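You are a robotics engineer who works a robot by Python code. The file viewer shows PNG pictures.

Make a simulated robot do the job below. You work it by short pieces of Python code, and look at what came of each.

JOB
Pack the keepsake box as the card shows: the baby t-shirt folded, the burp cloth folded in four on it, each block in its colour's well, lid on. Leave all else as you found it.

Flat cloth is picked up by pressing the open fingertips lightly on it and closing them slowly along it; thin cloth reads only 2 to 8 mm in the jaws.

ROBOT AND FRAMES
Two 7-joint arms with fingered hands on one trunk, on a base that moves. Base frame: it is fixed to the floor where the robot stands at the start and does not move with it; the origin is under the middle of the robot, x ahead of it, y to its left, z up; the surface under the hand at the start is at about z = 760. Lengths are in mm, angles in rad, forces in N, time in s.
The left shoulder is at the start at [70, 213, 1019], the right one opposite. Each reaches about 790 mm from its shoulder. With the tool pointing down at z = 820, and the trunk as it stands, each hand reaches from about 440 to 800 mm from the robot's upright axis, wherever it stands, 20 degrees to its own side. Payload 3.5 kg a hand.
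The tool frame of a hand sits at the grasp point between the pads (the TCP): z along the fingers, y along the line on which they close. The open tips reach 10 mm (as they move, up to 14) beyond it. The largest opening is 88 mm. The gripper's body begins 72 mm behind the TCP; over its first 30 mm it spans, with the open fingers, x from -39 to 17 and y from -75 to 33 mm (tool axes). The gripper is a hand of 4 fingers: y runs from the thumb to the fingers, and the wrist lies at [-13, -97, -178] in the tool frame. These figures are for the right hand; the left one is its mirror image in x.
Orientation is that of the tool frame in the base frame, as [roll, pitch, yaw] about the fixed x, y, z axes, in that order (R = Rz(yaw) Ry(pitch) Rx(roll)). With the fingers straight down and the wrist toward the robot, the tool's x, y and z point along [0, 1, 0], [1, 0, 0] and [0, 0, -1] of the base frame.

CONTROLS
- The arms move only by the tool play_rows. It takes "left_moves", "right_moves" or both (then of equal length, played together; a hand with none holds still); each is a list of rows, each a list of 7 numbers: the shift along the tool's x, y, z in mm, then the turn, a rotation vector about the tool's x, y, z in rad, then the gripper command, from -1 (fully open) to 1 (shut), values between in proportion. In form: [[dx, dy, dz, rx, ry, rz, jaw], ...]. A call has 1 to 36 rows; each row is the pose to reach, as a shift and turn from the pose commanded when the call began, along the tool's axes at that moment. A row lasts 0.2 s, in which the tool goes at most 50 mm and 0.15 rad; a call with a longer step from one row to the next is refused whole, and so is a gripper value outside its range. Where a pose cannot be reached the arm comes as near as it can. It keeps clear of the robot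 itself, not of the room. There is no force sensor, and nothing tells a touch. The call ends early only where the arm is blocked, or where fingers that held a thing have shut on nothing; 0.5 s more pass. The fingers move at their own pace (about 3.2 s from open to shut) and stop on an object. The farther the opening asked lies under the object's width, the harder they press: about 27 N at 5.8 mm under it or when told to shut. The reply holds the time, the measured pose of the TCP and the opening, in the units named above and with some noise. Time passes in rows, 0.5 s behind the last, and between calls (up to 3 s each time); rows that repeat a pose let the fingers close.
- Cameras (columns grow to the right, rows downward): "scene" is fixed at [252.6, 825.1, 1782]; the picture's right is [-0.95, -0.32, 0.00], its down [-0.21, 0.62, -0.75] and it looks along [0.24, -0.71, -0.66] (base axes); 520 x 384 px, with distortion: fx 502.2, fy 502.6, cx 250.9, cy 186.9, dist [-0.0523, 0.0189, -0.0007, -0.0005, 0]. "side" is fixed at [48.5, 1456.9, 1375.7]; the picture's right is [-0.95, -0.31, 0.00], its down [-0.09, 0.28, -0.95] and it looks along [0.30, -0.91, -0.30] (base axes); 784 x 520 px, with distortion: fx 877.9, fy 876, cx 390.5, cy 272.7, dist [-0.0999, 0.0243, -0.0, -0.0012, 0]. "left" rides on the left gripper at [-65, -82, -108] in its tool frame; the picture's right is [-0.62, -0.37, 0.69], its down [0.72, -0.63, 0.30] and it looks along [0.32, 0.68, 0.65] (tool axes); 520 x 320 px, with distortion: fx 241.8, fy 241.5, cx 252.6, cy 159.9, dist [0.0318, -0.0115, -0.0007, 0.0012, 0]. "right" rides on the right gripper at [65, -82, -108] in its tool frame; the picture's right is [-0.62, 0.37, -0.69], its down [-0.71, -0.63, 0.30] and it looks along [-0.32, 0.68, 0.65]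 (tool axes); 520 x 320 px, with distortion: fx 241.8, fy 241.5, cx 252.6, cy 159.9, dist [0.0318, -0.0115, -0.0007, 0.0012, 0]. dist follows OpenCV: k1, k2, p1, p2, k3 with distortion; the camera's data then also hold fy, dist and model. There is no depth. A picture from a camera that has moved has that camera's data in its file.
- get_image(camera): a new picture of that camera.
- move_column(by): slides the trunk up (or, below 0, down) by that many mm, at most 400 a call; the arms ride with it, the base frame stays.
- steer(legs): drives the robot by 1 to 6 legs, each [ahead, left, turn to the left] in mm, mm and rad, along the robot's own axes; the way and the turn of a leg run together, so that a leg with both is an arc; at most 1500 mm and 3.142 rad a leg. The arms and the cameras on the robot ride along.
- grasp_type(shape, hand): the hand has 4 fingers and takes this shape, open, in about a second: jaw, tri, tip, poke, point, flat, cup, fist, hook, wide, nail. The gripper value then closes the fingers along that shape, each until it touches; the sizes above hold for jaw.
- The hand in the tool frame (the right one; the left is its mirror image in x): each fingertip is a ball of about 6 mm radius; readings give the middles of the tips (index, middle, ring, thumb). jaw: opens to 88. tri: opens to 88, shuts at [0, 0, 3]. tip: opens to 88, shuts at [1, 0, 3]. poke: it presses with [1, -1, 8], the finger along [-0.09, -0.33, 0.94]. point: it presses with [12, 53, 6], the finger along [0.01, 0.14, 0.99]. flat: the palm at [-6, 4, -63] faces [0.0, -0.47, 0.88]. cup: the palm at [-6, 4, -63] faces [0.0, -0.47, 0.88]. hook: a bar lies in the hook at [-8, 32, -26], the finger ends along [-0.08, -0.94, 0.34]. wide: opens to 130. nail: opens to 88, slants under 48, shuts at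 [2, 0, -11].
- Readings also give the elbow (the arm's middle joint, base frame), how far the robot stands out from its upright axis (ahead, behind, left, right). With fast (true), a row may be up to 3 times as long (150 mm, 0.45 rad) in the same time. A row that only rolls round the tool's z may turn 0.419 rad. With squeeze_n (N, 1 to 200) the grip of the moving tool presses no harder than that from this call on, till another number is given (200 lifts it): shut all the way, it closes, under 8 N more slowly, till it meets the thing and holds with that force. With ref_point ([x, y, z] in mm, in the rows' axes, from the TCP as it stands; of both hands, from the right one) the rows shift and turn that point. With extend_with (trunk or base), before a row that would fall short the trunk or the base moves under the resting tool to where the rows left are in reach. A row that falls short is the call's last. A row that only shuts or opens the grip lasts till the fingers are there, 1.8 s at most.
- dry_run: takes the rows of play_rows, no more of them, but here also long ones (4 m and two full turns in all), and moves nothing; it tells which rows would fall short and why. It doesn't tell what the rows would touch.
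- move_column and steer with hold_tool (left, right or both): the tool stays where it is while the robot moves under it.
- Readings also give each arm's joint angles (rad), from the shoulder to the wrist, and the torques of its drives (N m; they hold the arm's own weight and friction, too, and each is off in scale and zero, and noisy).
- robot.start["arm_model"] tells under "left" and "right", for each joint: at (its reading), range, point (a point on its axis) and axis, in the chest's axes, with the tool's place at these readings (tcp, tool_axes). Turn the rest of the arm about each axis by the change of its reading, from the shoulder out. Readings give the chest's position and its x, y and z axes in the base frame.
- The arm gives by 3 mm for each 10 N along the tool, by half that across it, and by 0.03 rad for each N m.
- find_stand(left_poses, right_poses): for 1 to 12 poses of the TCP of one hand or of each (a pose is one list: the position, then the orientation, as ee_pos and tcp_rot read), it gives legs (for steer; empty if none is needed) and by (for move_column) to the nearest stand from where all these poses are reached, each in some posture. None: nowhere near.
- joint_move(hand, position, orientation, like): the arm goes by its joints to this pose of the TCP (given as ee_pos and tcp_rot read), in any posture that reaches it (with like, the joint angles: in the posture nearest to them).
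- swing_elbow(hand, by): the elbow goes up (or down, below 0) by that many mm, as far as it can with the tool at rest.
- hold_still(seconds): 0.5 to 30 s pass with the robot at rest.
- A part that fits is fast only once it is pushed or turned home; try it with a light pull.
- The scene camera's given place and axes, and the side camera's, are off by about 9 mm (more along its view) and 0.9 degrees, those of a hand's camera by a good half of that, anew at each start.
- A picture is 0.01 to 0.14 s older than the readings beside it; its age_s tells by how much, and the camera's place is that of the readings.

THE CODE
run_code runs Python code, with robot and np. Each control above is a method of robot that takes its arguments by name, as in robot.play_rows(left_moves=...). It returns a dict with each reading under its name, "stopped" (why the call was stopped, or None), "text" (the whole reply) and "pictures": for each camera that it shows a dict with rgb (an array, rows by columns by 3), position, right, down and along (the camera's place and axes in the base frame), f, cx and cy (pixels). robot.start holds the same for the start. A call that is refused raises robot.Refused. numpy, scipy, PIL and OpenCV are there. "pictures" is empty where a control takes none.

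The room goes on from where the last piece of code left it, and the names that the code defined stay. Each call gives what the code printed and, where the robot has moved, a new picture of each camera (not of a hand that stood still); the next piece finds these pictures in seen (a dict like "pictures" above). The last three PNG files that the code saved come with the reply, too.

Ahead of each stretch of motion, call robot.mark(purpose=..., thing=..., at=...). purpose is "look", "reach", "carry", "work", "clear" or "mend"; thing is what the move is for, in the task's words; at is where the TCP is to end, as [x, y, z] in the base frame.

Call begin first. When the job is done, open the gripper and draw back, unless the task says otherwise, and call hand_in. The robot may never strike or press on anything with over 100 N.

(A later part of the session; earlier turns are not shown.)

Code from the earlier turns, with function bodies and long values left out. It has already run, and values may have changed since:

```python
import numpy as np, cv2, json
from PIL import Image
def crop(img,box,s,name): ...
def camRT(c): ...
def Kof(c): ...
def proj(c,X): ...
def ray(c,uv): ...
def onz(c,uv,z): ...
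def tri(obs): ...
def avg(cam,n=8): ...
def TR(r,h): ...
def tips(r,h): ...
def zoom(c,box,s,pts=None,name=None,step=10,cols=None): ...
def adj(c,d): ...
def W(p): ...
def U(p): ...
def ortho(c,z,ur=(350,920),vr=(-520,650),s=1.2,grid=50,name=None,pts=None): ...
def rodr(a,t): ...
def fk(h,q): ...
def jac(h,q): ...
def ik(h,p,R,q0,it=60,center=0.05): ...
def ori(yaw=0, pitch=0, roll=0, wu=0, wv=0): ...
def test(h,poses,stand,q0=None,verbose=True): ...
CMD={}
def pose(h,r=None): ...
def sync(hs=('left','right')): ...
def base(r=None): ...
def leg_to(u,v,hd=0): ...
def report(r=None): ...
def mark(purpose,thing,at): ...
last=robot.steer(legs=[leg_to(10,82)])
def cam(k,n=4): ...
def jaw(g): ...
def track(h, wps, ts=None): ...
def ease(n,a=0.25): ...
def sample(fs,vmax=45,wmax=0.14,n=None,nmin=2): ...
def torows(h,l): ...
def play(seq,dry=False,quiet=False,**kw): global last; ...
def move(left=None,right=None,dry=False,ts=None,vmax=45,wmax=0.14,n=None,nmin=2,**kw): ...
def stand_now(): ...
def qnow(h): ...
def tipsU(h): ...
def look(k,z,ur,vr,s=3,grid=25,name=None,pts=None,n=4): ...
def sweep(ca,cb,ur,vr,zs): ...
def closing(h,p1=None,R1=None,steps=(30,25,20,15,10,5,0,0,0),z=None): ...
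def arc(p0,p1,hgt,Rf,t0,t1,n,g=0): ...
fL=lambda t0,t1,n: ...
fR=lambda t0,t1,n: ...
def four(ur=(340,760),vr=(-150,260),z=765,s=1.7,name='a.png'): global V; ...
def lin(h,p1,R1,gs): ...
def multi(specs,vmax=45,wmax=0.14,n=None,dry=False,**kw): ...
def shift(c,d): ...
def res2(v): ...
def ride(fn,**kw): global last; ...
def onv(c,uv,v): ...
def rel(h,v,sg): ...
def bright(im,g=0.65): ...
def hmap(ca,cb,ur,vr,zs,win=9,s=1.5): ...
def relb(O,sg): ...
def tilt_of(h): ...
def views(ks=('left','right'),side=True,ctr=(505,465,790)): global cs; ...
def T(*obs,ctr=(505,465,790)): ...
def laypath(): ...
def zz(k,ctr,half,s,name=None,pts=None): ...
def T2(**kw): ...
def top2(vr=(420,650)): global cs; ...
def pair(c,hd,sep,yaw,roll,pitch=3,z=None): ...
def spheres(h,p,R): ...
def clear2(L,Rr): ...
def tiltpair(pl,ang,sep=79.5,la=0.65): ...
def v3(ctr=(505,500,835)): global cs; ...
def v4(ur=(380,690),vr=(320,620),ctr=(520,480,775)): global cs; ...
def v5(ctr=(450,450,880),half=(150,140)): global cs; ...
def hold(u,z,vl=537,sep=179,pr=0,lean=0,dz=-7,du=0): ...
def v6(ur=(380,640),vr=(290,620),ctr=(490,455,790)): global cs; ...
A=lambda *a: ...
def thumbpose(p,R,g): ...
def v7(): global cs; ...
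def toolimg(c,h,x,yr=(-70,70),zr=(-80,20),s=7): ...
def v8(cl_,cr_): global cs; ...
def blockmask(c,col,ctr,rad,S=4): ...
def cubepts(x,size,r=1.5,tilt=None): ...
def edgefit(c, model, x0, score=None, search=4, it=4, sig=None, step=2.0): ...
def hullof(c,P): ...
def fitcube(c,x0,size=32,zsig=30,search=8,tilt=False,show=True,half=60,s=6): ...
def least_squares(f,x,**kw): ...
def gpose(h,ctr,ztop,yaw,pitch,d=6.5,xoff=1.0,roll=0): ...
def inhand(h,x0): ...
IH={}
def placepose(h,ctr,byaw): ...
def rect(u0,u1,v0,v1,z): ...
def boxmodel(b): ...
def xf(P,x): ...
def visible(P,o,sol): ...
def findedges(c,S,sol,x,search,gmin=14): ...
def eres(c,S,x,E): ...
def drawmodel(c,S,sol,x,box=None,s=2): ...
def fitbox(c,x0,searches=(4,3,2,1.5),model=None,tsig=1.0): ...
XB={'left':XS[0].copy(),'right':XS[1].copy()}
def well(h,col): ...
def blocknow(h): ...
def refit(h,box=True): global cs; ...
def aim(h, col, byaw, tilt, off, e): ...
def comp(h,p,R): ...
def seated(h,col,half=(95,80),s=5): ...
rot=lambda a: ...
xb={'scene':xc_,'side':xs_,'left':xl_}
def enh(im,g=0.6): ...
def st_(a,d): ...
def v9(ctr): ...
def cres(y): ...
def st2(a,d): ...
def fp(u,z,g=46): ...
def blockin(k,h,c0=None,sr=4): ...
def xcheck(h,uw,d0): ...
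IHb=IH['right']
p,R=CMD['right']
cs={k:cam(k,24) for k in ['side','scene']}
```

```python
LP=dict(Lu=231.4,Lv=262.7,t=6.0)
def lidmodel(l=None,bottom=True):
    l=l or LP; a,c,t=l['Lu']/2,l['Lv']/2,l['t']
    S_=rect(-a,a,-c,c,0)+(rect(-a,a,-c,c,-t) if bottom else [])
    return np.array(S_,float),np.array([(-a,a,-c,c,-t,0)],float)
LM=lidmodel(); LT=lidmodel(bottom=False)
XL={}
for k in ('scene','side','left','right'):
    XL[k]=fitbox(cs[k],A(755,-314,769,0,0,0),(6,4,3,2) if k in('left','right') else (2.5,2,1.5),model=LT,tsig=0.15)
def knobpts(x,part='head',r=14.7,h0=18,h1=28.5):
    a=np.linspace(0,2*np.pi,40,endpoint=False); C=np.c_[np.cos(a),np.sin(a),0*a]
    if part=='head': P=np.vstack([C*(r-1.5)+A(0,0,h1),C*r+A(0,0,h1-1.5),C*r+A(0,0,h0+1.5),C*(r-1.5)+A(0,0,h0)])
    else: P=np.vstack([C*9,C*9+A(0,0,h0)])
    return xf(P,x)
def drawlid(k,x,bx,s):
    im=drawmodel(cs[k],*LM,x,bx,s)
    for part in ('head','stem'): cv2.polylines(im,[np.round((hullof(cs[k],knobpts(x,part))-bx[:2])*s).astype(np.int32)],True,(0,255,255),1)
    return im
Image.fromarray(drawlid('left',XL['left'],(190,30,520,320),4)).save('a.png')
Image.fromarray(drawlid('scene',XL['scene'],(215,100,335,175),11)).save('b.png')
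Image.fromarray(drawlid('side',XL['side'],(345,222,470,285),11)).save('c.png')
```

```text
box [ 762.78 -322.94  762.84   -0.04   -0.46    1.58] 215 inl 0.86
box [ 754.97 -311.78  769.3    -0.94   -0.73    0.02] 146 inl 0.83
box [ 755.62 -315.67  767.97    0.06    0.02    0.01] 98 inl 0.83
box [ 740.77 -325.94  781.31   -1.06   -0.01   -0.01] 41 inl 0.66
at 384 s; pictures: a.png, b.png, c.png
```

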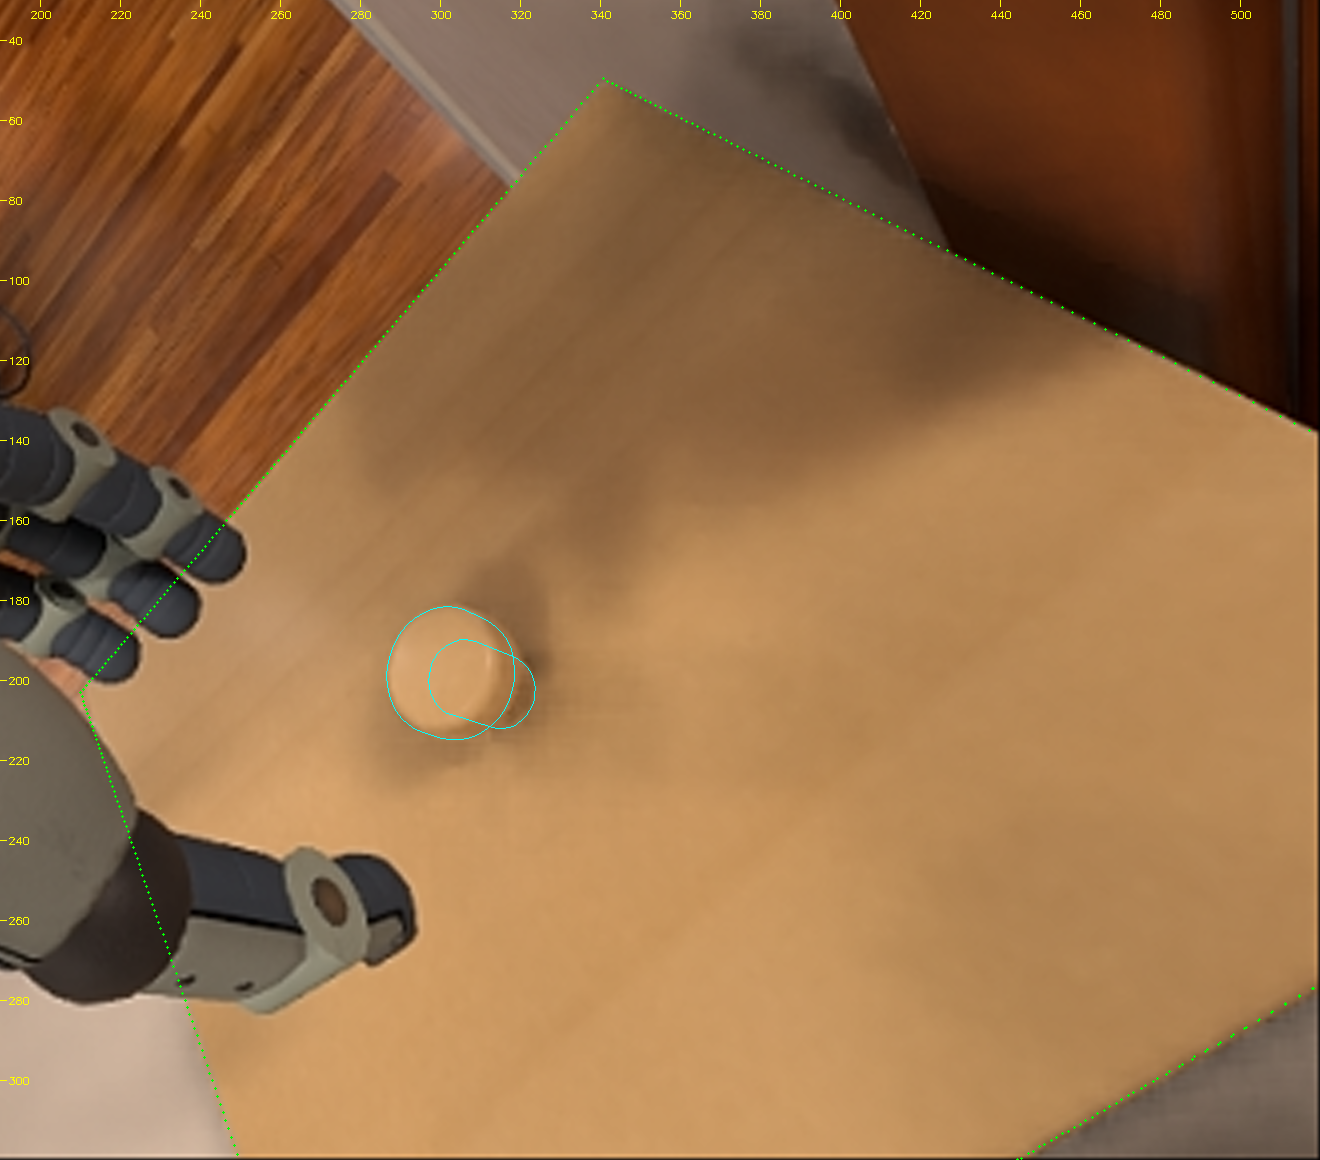

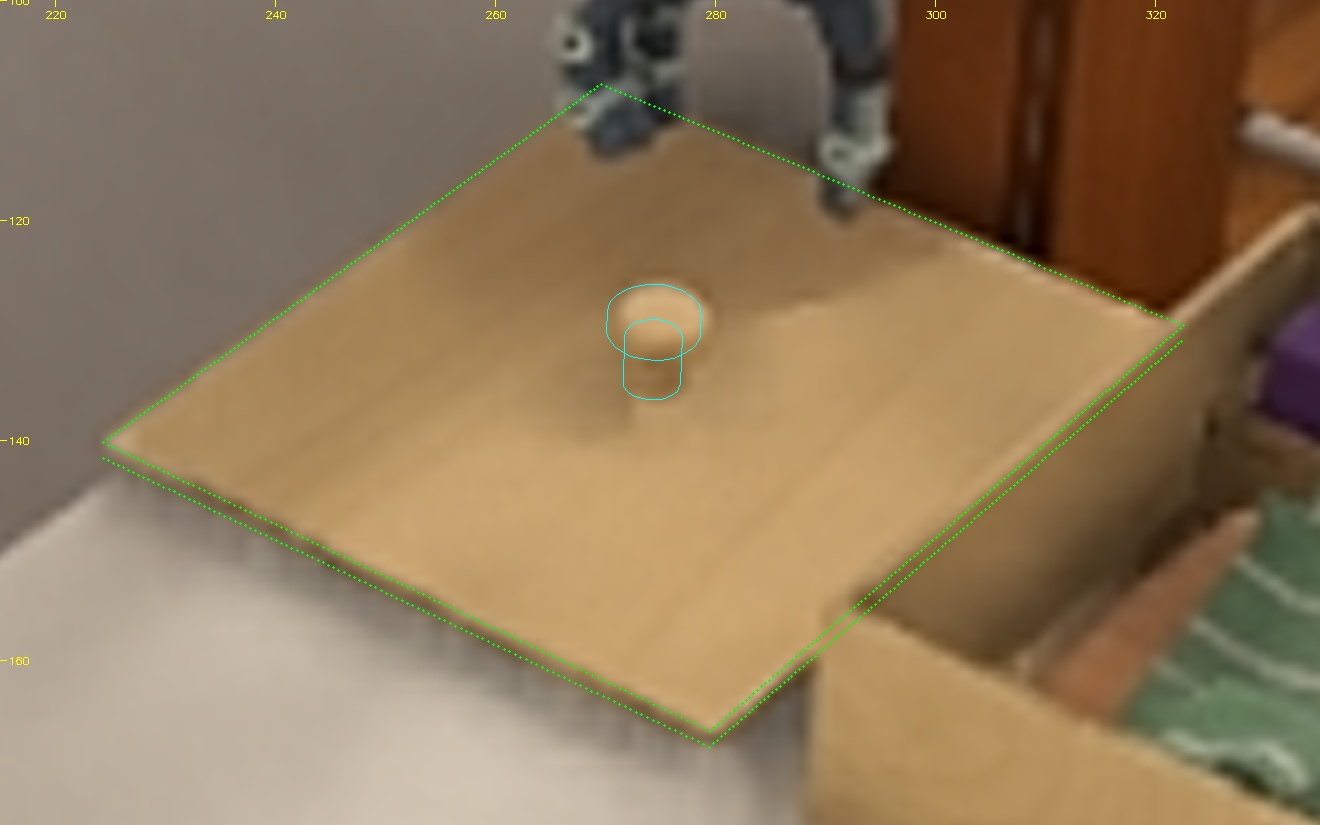

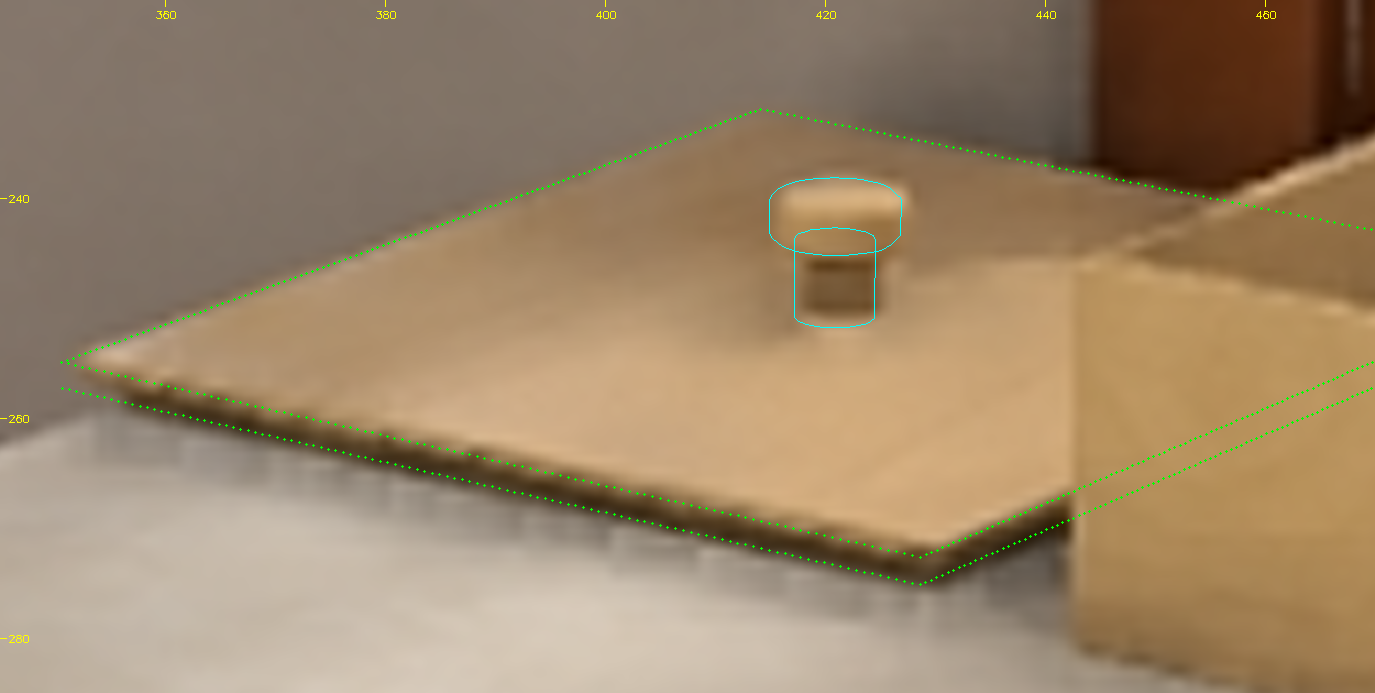

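```python
pr,Rr=CMD['right']; g=A(756,-315.5,790.3)
fs={'left':track('left',[(A(752,-315,825),ori(0,0),52),(g,ori(0,0),48)]),
    'right':track('right',[(A(500,-450,893),Rr,45),(A(465,-555,890),Rr,55)])}
sq=sample(fs,vmax=36); cl=clear2(sq['left'],sq['right']); print(cl); assert min(cl)>30
test('left',[sq['left'][-1][:2]],stand_now(),qnow('left'))
mark('reach','lid',g)
play(sq)
cs={k:cam(k,10) for k in ['side','scene','left','right']}
XL['left']=fitbox(cs['left'],XL['left'],(5,3,2),model=LT,tsig=0.15)
Image.fromarray(drawlid('left',XL['left'],(160,110,360,290),5)).save('a.png')
zz('side',(755,-315,795),(35,28),14,'b.png'); print(tipsU('left'))
```

```text
[79, 105, 126, 150, 177, 189]
left [ 756. -316.  790.] err 0.0 0.000 q [ 1.73 -0.19  0.26  0.49  0.38 -0.54 -0.16] marg 0.21 j2 elbow [ 381. -250. 1038.]
rows 6
t 386.6 stopped None base [  28.667 -400.896    0.005] chest z 1018.2
left [ 754.8 -317.4  790.4] meas-cmd [-1.2 -1.9  0.1] rot 0.004 gap 48.5 
   q [ 1.74 -0.11  0.68  0.54  0.69 -0.34 -0.53] tau [18.43, -0.17, 2.22, -3.95, -0.58, 0.38, -0.05] 
   tips [[-5.5, 30.4, 2.7], [7.9, 29.9, 2.8], [22.6, 29.8, -0.4], [0.0, -31.6, 2.9]]
right [ 464.1 -559.   889. ] meas-cmd [-0.9 -4.  -1. ] rot 0.007 gap 52.9 
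   q [ 2.5   0.56  0.72  1.92  0.67 -0.7  -1.7 ] tau [11.82, -2.73, 4.91, -3.15, -0.43, -0.06, -0.04] 
   tips [[4.3, 32.7, 2.4], [-9.9, 33.3, 3.4], [-23.4, 34.3, -0.6], [-0.2, -34.8, 1.8]]
box [ 760.39 -314.19  768.04   -0.54   -0.     -0.  ] 29 inl 0.52
[[ 785.157 -322.996  787.635]
 [ 784.685 -309.595  787.576]
 [ 784.622 -294.904  790.82 ]
 [ 723.168 -317.361  787.55 ]]
at 387 s; pictures: scene, right, left, side, a.png, b.png
```

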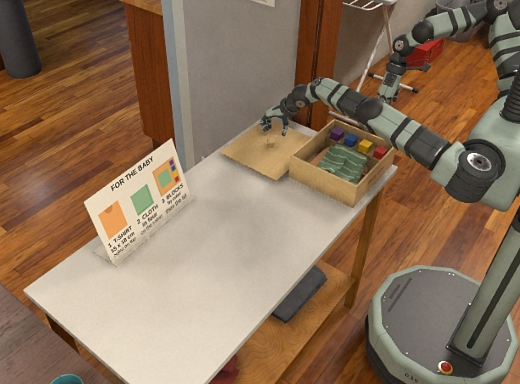

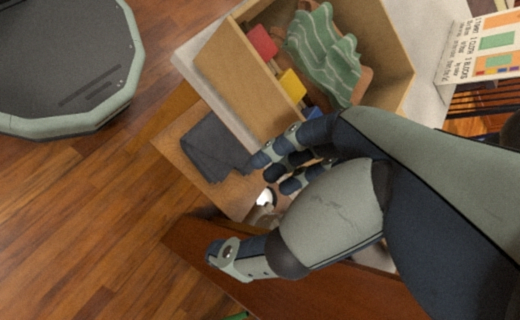

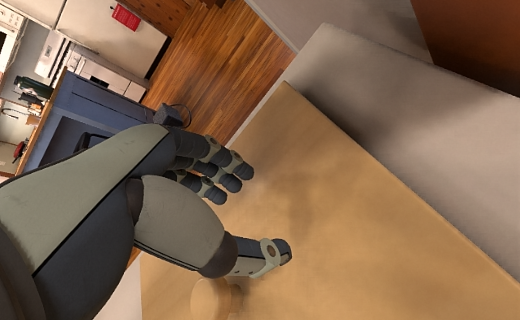

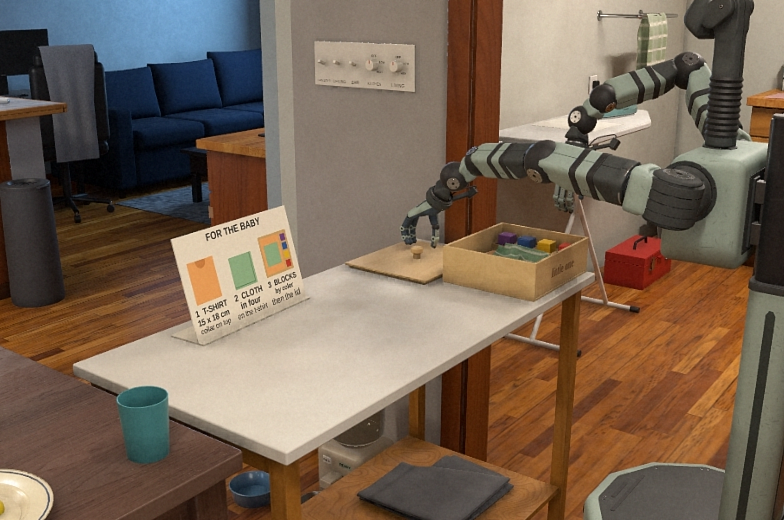

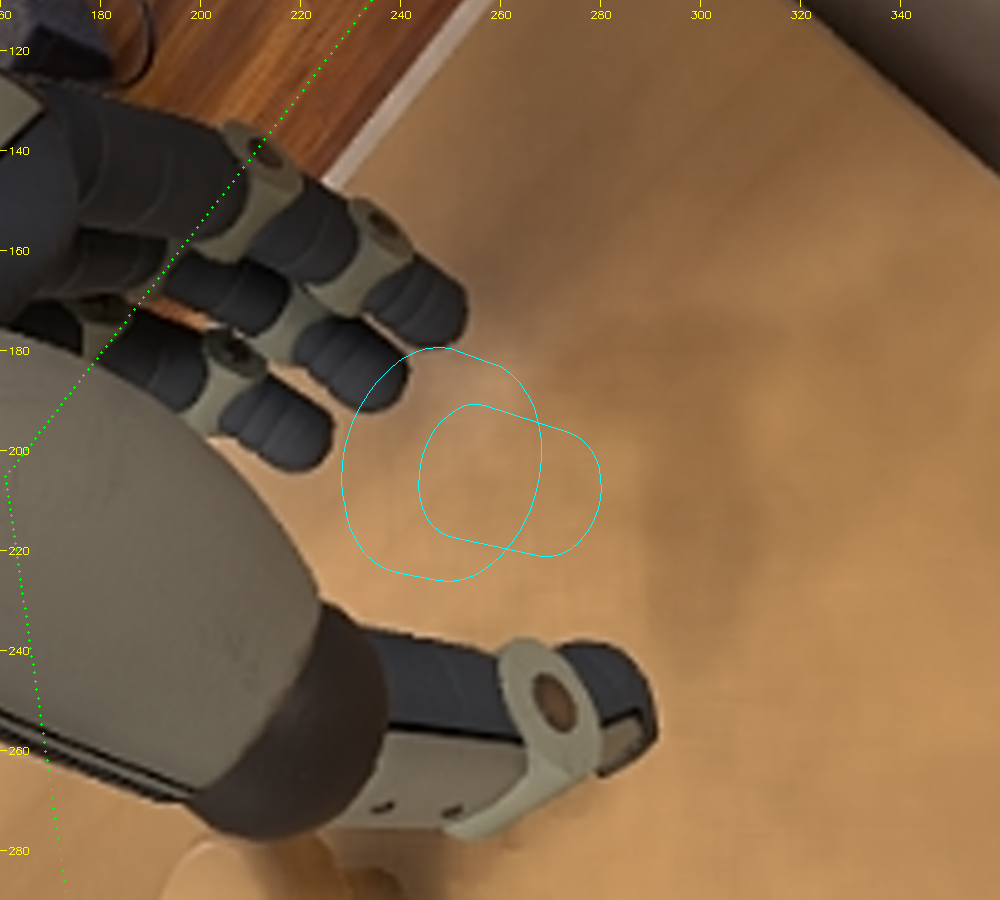

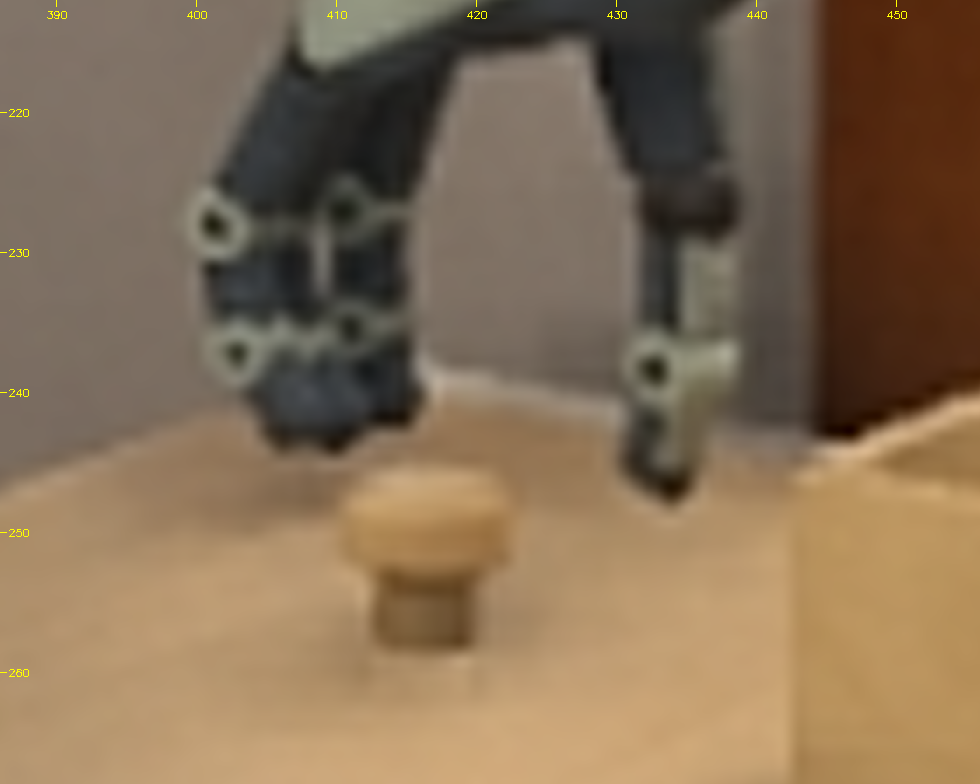

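```python
print(last['text'])
cs.update({k:cam(k,24) for k in ['side','scene']})
for k in ('scene','side'): print(k,xb[k].round(2)); fitbox(cs[k],xb[k],(2,1.5),tsig=0.25)
fitbox(cs['right'],XB['right'],(4,3,2),tsig=0.25)
zz('scene',(620,-290,790),(110,70),6.5,'a.png'); zz('side',(620,-300,810),(140,70),5.5,'b.png')
Image.fromarray(zoom(cs['left'],(0,0,520,320),2.7,step=20)).save('c.png')
```

```text
t: 386.6
left_ee_pos: [614.1, -541.6, 790.4]
left_tcp_rot: [-3.14, -0.003, 1.244]
left_finger_gap: 48.5
left_shape: jaw
left_fingertips: [[-5.5, 30.4, 2.7], [7.9, 29.9, 2.8], [22.6, 29.8, -0.4], [0.0, -31.6, 2.9]]
left_joint angles: [1.745, -0.113, 0.675, 0.539, 0.688, -0.342, -0.534]
left_joint torques: [18.43, -0.17, 2.22, -3.95, -0.58, 0.38, -0.05]
left_elbow: [294.1, -351.0, 1046.9]
right_ee_pos: [261.6, -677.8, 889.0]
right_tcp_rot: [-2.822, 0.002, 2.8]
right_finger_gap: 52.9
right_shape: jaw
right_fingertips: [[4.3, 32.7, 2.4], [-9.9, 33.3, 3.4], [-23.4, 34.3, -0.6], [-0.2, -34.8, 1.8]]
right_joint angles: [2.499, 0.56, 0.723, 1.918, 0.67, -0.696, -1.696]
right_joint torques: [11.82, -2.73, 4.91, -3.15, -0.43, -0.06, -0.04]
right_elbow: [18.2, -801.1, 1213.8]
left joints allow a turn about the tool's z of: [0.698, -0.175]
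right joints allow a turn about the tool's z of: [2.618, -1.571]
trunk travel left (down, up): [-583.0, 257.0]
robot x, y, heading: [-100.7, -389.1, -0.32]
stands out: [780.0, 260.0, 270.0, 430.0]
chest position: [-96.3, -390.4, 1018.2]
chest axes: [[0.9475, -0.3196, -0.0038], [0.3196, 0.9475, 0.0007], [0.0034, -0.0019, 1.0]]
scene [ 487.88 -308.41  840.53   -0.01    0.      0.4 ]
box [ 487.15 -307.03  842.05   -0.04    0.02    0.71] 719 inl 0.70
side [ 488.36 -308.28  840.15    0.15    0.43   -0.01]
box [ 486.6  -305.72  841.54   -0.05    0.06   -0.06] 760 inl 0.64
box [ 485.23 -311.03  843.48   -0.29   -0.95    0.48] 215 inl 0.74
at 387 s; pictures: a.png, b.png, c.png
```

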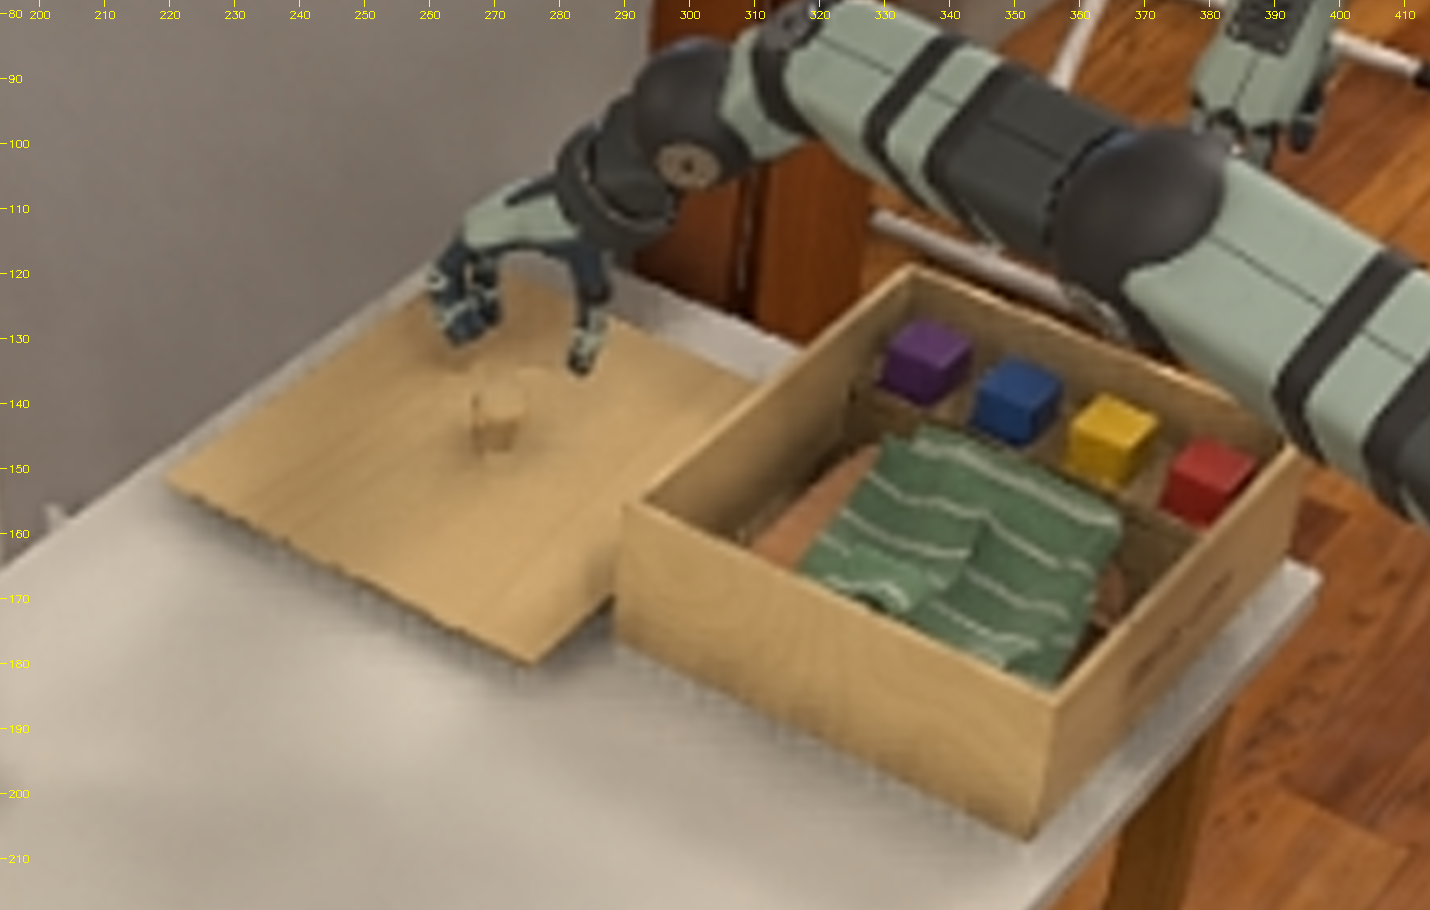

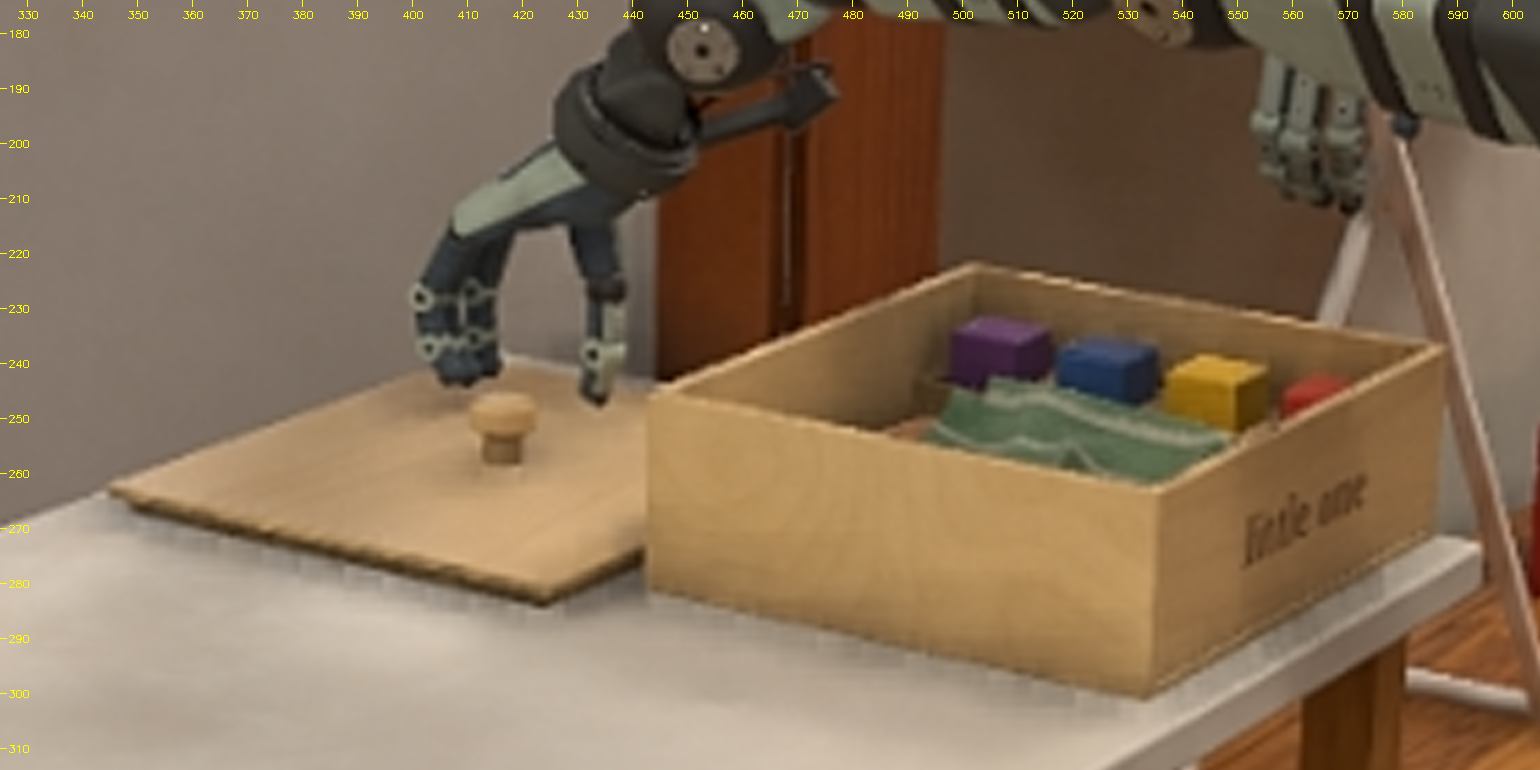

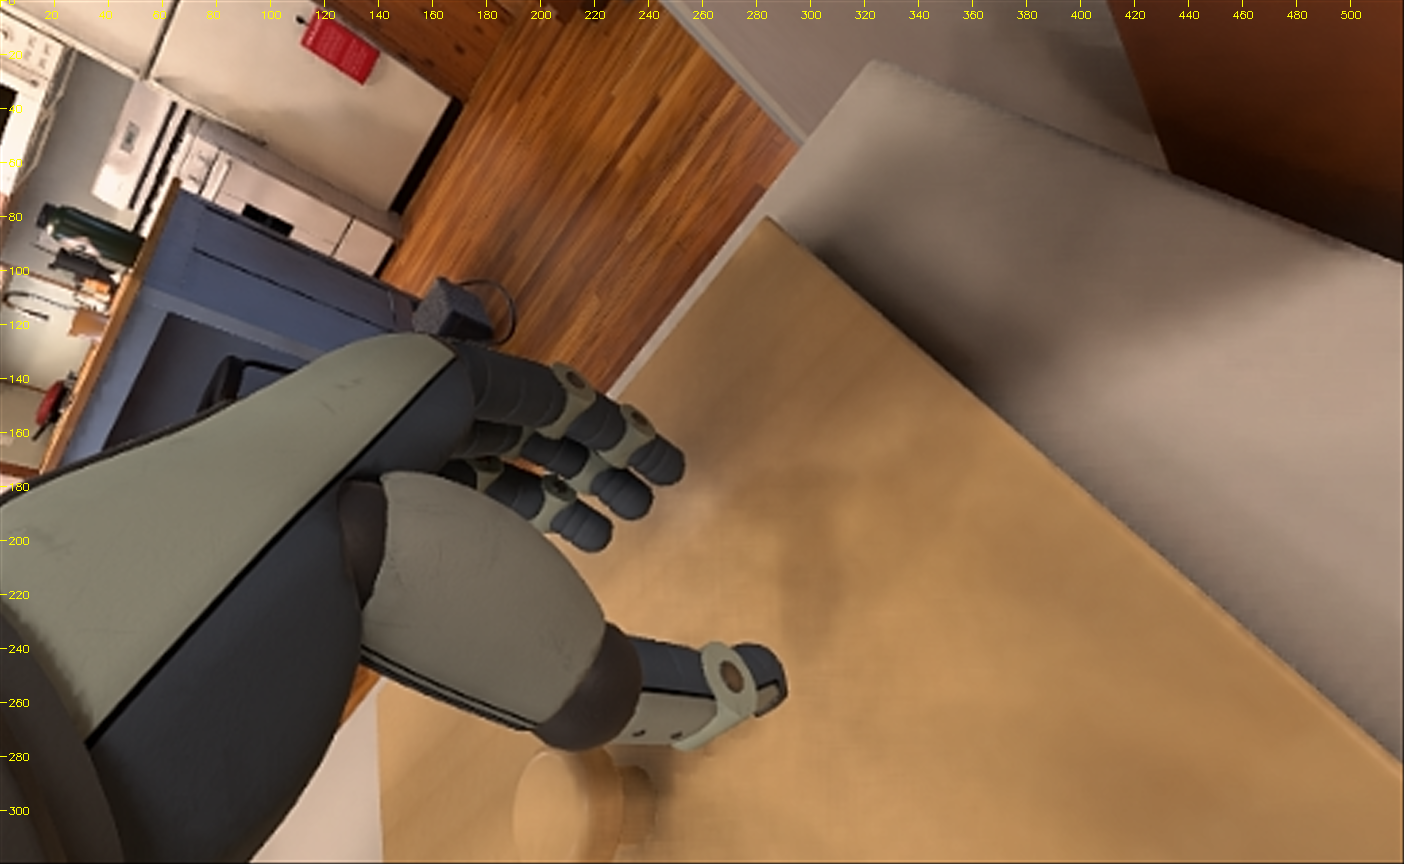

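```python
kp=U(onz(cs['left'],[205,302],795.5)); print(kp)
XL['left']=fitbox(cs['left'],A(kp[0],kp[1],768,0,0,0),(10,6,4,3,2),model=LT,tsig=0.15)
for k in ('scene','side'): XL[k]=fitbox(cs[k],np.r_[XL['left'][:3],XL['left'][3],0,0],(2.5,2,1.5),model=LT,tsig=0.15)
Image.fromarray(drawlid('left',XL['left'],(120,50,520,320),3.4)).save('a.png')
Image.fromarray(drawlid('scene',XL['scene'],(210,110,330,190),11)).save('b.png')
Image.fromarray(drawlid('side',XL['side'],(335,225,460,295),11)).save('c.png')
```

```text
[ 727.564 -255.915  795.5  ]
box [ 734.97 -255.33  768.75   -0.34   -0.01    0.  ] 85 inl 0.95
box [ 705.41 -212.28  808.44    1.06    3.48   -1.6 ] 189 inl 0.84
box [ 724.78 -251.34  770.87   -3.1    -2.53   -0.02] 176 inl 0.80
at 387 s; pictures: a.png, b.png, c.png
```

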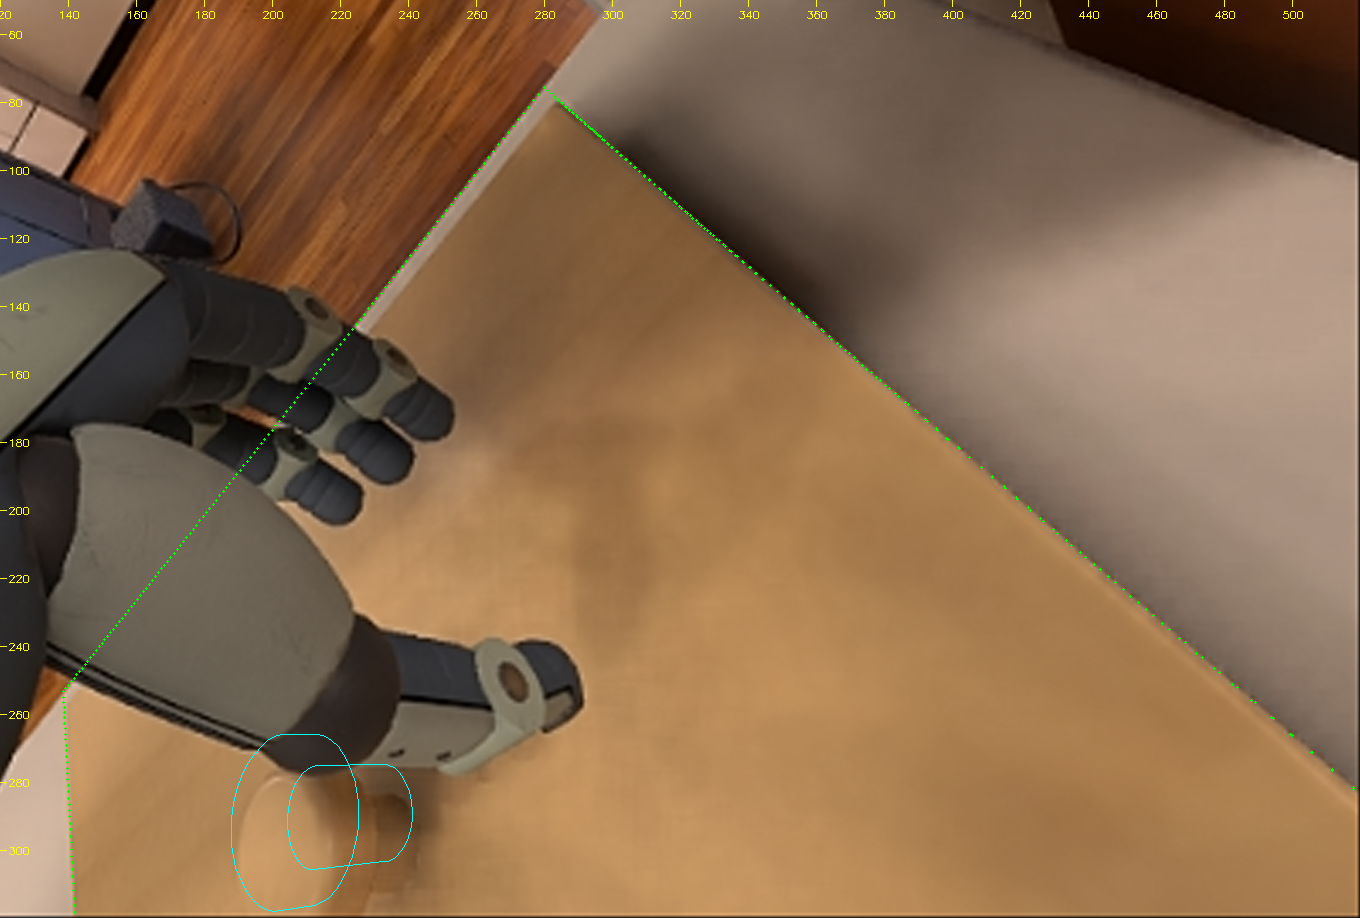

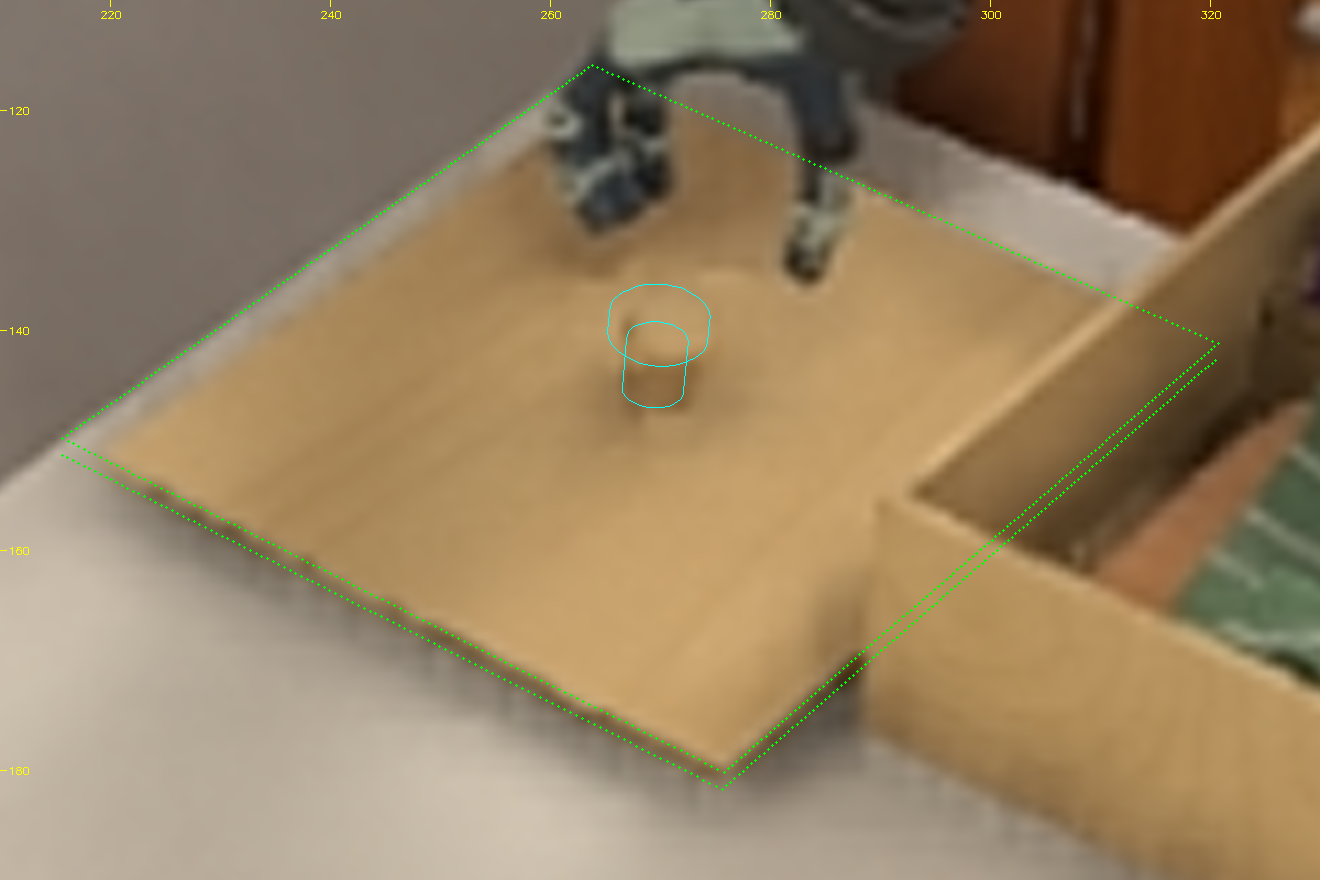

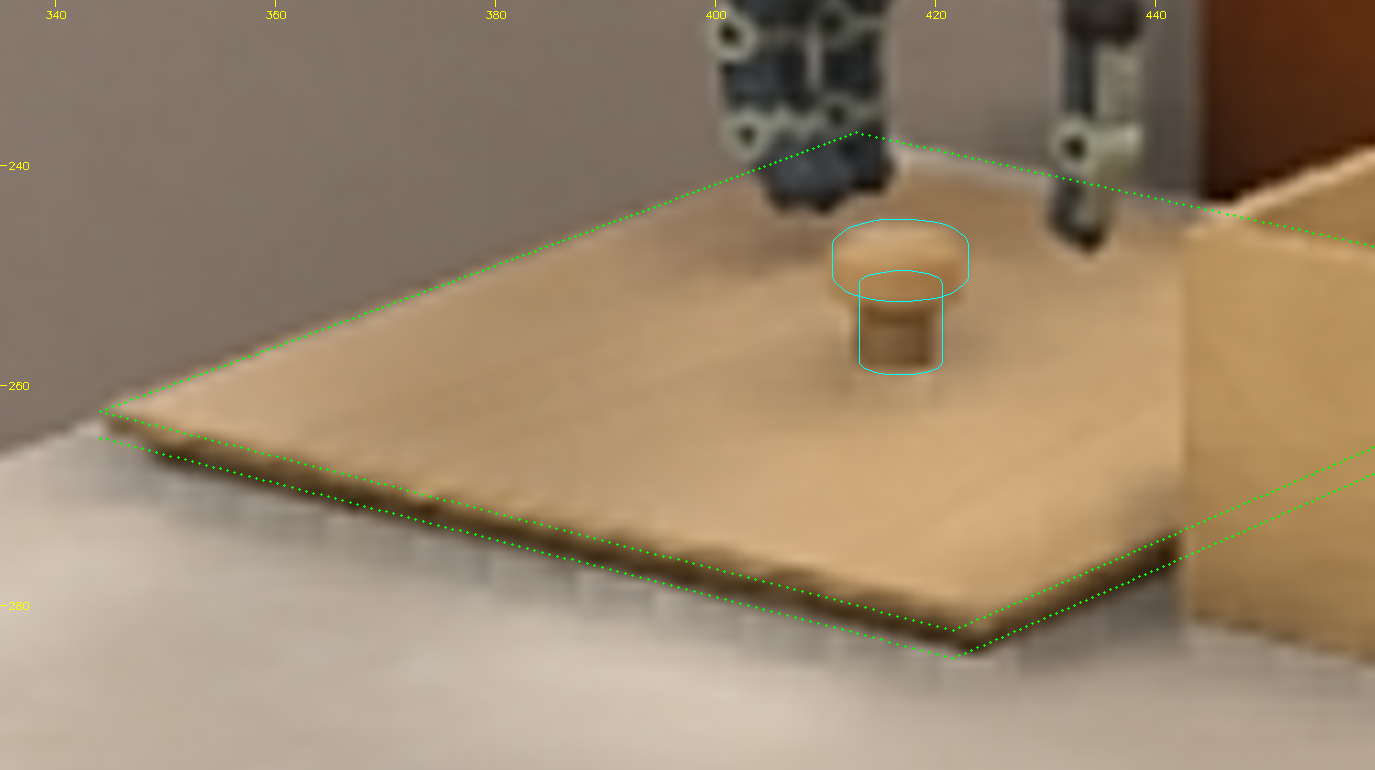

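```python
XL['left']=fitbox(cs['left'],A(726.5,-255.4,768.7,-0.2,0,0),(1.5,1.5),model=LT,tsig=0.15)
x=XL['left']; g=A(x[0]+1.0,x[1]-2+2.0,x[2]+22)
assert abs(x[0]-726.5)<3
mark('mend','lid',g)
move(left=[(A(738,-308,792),ori(0,0),52),(A(g[0]+0.5,-288,792),ori(0,0),52),(g,ori(0,0),46)],vmax=24)
cs={k:cam(k,10) for k in ['side','scene','left','right']}
XL['left']=fitbox(cs['left'],XL['left'],(2,1.5),model=LT,tsig=0.15)
Image.fromarray(drawlid('left',XL['left'],(160,110,360,290),5)).save('a.png')
zz('side',(727,-255,795),(35,28),14,'b.png'); print(tipsU('left'))
```

```text
box [ 728.18 -255.28  768.73   -0.35    0.02    0.01] 84 inl 0.98
rows 4
t 388.6 stopped None base [  28.667 -400.896    0.005] chest z 1018.6
left [ 729.  -257.3  791.8] meas-cmd [-0.2 -2.1  1.1] rot 0.006 gap 46.0 
   q [ 1.87  0.18  0.8   0.98  0.7  -0.11 -0.58] tau [17.06, -1.14, 3.46, -3.36, -0.65, 0.27, -0.06] 
   tips [[-4.9, 28.3, 3.1], [9.4, 29.1, 2.7], [22.6, 29.8, -0.4], [-0.6, -29.6, 3.3]]
right [ 464.3 -558.4  889.6] meas-cmd [-0.7 -3.4 -0.4] rot 0.007 gap 52.9 
   q [ 2.5   0.56  0.72  1.92  0.67 -0.7  -1.7 ] tau [12.28, -1.97, 5.11, -3.01, -0.43, -0.01, 0.05] 
   tips [[4.3, 32.7, 2.4], [-9.9, 33.3, 3.4], [-23.4, 34.3, -0.6], [-0.2, -34.8, 1.8]]
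box [ 732.12 -254.36  768.31   -0.18    0.03    0.01] 90 inl 0.96
[[ 757.238 -262.28   788.63 ]
 [ 758.07  -247.984  789.101]
 [ 758.803 -234.801  792.266]
 [ 699.347 -257.854  788.544]]
at 389 s; pictures: scene, left, side, a.png, b.png
```

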